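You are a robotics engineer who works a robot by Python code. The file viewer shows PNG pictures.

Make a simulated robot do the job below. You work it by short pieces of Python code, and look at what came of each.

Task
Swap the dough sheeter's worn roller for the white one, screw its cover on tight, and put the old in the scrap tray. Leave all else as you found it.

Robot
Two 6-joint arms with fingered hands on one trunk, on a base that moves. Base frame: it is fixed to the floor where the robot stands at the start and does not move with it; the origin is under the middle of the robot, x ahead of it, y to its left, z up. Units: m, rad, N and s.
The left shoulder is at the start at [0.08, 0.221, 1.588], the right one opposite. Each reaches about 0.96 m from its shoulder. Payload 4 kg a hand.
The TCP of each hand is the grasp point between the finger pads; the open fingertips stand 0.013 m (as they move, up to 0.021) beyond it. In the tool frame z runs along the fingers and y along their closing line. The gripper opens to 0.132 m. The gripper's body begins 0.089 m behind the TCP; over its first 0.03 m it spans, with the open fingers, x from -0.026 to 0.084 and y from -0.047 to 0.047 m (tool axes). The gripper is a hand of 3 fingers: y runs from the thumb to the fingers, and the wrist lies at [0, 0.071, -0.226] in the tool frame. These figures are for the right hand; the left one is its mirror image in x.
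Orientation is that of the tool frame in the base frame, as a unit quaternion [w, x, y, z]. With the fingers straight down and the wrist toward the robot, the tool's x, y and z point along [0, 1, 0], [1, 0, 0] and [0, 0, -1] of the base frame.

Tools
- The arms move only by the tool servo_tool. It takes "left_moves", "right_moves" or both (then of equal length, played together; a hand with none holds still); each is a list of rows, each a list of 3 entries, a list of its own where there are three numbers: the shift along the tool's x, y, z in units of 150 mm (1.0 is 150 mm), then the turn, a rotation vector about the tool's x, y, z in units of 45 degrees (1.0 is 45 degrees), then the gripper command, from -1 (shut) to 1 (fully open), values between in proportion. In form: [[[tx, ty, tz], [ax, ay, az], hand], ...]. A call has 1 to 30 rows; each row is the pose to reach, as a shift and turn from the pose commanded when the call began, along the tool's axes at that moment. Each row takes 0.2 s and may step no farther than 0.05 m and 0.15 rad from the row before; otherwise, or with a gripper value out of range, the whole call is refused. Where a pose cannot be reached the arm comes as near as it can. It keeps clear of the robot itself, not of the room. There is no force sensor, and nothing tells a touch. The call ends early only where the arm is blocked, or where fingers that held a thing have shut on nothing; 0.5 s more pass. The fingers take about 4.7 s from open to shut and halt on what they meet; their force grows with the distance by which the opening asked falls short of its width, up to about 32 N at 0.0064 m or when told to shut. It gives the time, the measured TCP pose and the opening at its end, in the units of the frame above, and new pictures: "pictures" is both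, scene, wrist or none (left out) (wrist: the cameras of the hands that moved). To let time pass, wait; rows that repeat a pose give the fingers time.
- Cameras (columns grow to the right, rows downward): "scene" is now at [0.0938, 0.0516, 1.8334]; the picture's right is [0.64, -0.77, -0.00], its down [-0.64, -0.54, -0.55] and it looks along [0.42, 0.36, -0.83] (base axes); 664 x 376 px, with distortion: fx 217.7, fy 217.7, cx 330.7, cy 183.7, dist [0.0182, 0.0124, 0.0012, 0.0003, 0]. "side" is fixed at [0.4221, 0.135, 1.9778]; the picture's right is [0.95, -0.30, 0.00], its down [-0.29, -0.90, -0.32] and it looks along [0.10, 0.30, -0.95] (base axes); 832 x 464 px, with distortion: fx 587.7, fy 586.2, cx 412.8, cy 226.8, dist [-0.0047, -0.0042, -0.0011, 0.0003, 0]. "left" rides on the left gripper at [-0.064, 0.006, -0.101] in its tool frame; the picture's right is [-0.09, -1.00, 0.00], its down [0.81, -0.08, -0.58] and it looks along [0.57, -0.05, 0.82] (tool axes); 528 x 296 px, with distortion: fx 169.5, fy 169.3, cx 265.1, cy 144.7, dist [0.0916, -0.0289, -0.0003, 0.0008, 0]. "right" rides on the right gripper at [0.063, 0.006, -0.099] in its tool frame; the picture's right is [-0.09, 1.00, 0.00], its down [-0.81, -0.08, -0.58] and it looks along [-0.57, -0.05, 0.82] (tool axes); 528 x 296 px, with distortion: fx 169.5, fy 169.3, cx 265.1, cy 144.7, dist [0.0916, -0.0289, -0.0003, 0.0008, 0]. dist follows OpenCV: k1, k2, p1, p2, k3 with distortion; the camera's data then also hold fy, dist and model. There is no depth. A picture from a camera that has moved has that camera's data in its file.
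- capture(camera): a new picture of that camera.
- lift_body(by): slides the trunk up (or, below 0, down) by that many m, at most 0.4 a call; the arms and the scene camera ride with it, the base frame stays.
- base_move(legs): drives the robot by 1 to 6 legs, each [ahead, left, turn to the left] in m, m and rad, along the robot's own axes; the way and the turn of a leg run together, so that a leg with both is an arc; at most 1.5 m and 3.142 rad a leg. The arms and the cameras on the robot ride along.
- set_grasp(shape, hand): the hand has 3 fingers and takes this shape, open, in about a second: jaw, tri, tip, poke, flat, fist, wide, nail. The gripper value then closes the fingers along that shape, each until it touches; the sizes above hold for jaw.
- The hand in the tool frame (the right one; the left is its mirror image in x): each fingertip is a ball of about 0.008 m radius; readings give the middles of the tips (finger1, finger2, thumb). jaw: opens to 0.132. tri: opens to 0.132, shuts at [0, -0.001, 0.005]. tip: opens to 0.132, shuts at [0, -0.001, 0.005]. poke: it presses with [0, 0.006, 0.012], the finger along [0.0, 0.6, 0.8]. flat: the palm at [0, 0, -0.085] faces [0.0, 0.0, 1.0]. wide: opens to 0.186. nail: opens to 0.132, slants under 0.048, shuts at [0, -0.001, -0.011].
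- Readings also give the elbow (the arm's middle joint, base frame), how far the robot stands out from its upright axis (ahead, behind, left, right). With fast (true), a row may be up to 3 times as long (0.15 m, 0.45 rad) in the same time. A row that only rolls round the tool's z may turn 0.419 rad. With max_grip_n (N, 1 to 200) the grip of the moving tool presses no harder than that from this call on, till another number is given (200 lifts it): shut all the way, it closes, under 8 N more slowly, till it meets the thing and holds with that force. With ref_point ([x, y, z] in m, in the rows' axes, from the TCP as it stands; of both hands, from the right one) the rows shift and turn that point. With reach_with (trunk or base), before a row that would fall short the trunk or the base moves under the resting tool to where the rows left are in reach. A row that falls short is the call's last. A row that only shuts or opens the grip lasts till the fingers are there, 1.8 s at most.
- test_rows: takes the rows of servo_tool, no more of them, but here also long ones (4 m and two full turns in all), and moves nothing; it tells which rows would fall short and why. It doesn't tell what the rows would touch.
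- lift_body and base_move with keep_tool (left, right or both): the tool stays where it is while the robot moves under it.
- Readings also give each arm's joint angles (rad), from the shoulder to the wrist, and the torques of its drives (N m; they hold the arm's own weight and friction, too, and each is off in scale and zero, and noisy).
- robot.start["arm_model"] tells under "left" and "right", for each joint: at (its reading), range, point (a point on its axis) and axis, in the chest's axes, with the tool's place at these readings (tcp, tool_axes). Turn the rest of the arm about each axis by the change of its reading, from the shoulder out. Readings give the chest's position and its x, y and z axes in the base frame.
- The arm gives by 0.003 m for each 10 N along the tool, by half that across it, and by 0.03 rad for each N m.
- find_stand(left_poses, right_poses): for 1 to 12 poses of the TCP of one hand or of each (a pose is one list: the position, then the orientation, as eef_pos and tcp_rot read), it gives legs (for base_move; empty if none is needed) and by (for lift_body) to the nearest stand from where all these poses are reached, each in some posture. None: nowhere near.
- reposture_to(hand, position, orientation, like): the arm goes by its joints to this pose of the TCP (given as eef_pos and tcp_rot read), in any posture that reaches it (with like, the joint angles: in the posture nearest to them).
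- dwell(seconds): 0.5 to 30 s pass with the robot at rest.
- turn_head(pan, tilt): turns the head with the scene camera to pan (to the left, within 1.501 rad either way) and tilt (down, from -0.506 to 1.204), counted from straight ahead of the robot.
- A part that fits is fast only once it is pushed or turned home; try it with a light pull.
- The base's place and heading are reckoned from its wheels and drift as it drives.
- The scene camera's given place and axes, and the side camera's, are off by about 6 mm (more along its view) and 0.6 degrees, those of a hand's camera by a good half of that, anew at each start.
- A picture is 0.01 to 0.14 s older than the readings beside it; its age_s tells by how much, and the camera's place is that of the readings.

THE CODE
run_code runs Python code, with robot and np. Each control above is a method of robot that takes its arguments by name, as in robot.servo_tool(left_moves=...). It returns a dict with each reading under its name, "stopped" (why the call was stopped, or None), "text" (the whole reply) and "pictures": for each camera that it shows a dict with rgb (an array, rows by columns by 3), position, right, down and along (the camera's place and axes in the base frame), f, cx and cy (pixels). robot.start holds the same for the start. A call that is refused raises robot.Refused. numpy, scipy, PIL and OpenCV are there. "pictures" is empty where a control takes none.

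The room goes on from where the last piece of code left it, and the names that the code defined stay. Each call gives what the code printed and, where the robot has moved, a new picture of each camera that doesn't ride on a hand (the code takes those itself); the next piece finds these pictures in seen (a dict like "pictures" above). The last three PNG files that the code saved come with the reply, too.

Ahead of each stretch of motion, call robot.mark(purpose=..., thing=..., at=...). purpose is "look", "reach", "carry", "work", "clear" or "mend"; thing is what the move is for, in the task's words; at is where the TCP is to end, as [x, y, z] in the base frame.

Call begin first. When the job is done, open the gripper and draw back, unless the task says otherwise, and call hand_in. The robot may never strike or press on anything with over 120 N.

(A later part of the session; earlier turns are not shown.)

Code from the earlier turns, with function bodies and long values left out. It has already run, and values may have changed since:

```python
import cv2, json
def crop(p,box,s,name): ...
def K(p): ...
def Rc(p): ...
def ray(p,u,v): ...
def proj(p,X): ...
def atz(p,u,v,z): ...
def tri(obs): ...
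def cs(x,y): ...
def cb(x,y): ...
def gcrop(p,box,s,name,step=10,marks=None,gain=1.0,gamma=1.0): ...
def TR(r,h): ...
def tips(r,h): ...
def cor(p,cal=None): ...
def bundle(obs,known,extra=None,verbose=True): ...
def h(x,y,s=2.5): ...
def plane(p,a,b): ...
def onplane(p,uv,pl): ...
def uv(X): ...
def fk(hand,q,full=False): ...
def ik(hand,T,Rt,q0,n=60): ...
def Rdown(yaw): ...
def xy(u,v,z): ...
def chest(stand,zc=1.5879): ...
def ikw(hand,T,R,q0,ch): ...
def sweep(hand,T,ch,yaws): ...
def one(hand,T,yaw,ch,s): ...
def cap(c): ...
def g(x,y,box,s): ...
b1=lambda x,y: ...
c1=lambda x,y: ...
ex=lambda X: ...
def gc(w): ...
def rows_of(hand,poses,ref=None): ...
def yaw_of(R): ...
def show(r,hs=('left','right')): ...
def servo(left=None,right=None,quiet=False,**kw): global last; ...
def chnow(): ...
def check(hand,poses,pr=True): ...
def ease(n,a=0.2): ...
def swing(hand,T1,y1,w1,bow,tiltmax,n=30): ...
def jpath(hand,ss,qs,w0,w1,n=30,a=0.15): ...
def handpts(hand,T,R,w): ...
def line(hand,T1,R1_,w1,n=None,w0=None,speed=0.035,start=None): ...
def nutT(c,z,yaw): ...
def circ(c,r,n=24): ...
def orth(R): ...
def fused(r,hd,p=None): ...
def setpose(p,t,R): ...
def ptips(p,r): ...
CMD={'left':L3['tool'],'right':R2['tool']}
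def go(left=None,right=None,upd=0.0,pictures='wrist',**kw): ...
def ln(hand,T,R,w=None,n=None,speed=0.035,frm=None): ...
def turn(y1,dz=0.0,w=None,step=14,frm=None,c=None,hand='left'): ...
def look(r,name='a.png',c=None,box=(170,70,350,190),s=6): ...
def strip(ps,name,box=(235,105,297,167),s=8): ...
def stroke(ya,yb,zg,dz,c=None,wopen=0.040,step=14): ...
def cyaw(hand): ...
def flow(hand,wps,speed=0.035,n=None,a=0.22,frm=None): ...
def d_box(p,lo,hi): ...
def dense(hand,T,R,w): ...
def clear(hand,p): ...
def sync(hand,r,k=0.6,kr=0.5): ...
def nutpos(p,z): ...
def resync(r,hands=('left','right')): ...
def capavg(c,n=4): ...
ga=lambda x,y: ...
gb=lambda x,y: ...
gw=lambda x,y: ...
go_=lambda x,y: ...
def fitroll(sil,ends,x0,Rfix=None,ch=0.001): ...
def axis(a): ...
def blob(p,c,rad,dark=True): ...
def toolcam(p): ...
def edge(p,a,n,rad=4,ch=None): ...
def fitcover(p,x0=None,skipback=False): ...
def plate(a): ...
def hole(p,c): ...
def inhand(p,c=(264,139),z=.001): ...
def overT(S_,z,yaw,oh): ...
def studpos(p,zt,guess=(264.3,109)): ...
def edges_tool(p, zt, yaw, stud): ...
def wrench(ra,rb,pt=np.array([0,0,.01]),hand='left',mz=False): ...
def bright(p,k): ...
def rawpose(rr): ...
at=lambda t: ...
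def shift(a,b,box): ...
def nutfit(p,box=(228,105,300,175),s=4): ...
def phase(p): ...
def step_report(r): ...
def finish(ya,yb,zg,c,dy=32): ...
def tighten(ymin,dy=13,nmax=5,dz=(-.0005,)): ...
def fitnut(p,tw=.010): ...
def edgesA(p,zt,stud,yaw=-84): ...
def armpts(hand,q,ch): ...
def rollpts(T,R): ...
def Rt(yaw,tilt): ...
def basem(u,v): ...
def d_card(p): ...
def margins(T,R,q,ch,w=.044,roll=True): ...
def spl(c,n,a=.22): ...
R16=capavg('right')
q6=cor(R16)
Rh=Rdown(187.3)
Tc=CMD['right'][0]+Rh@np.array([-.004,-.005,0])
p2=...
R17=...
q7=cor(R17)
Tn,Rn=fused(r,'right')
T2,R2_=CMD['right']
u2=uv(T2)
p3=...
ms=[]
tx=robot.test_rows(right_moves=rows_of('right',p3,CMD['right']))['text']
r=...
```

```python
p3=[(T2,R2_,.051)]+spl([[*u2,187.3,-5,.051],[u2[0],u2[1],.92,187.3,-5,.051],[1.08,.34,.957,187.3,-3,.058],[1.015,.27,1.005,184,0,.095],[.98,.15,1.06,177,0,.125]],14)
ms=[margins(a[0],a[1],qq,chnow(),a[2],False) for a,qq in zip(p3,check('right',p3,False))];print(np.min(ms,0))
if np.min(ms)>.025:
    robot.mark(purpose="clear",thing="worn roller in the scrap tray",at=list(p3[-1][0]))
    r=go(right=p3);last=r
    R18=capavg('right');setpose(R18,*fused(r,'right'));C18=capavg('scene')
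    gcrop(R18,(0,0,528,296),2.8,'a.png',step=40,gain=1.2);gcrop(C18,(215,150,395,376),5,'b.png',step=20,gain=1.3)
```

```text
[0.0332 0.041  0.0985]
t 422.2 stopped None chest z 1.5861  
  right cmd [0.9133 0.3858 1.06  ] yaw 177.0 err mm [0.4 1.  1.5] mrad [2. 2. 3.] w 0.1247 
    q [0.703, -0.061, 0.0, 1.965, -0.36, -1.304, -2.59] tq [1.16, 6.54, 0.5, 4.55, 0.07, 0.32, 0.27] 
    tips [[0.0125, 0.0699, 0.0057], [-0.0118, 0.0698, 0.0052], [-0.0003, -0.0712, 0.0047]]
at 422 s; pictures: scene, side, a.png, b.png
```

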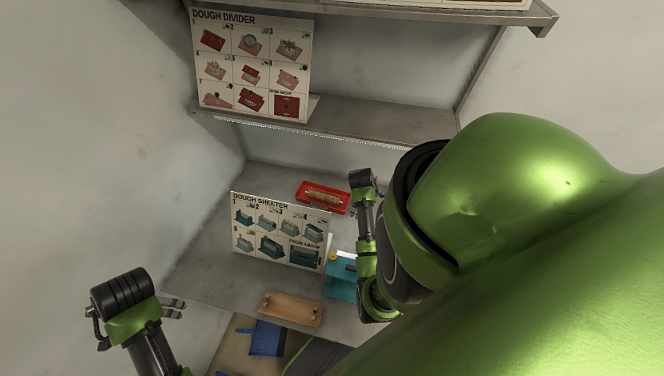

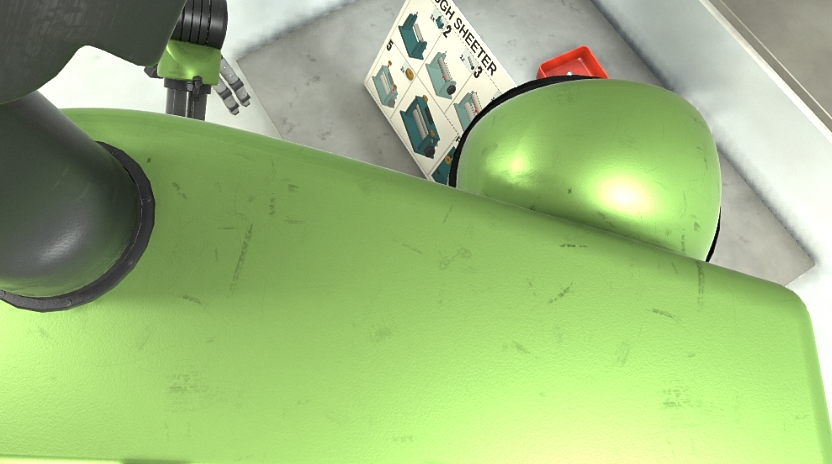

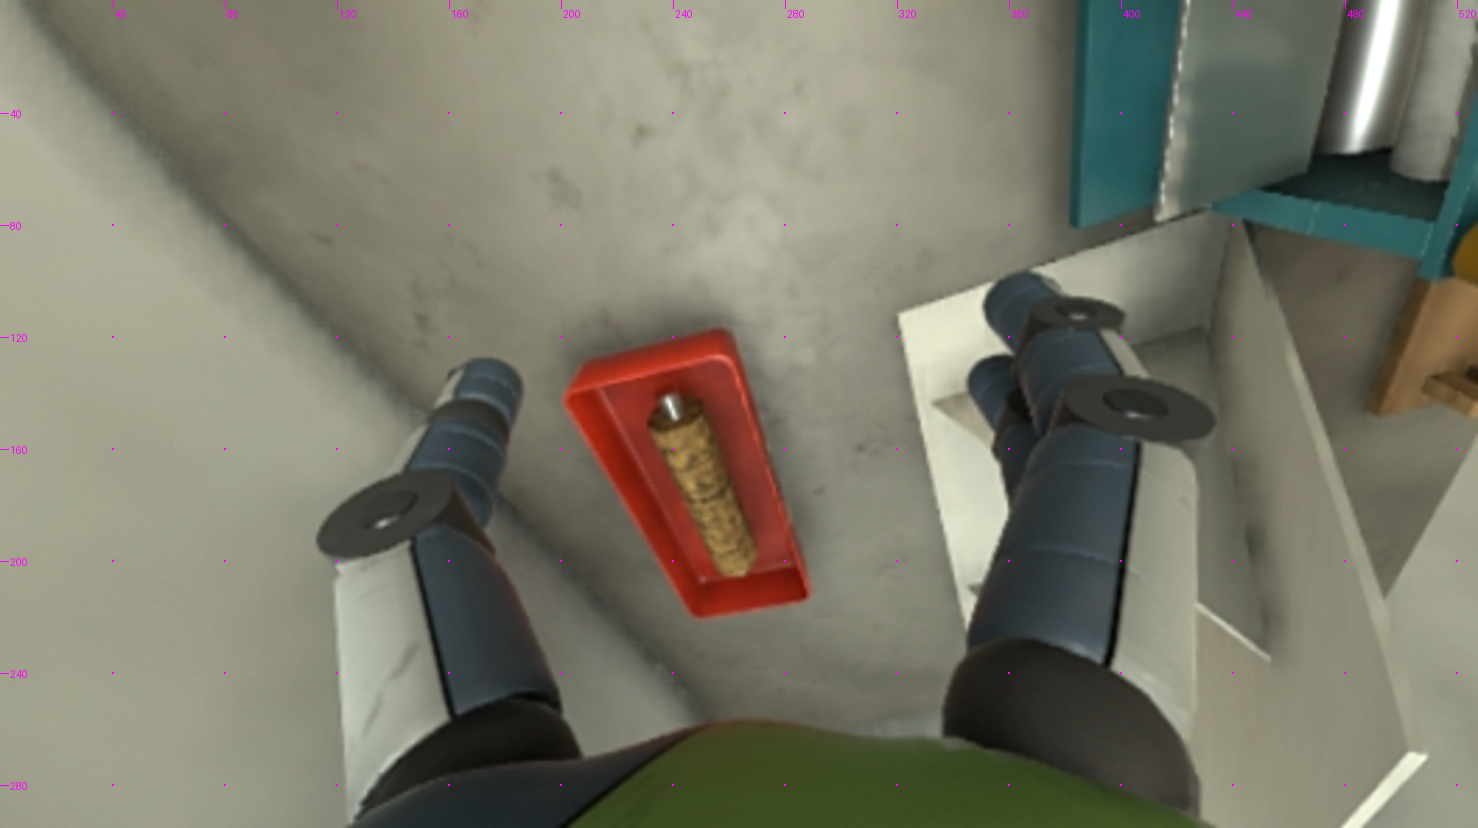

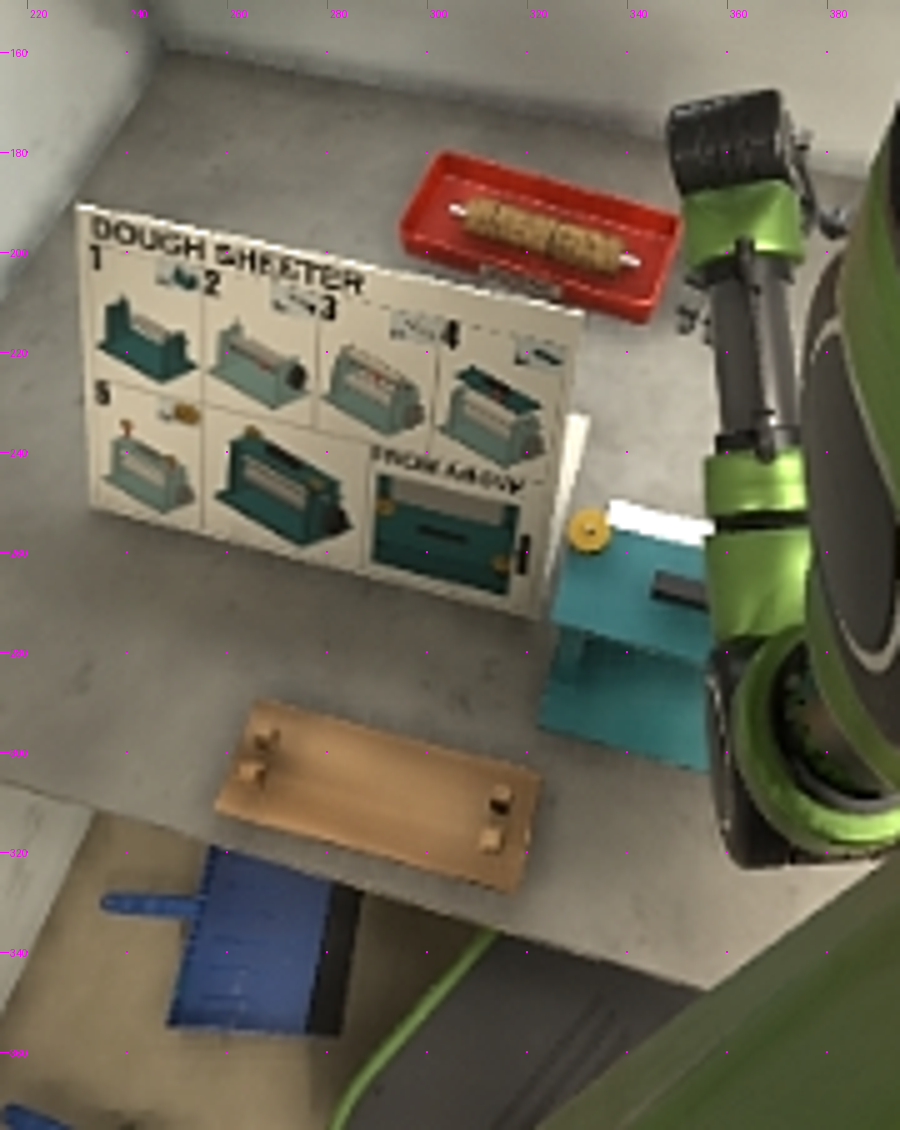

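Request:
hand_in()

```text
Handed in.
```

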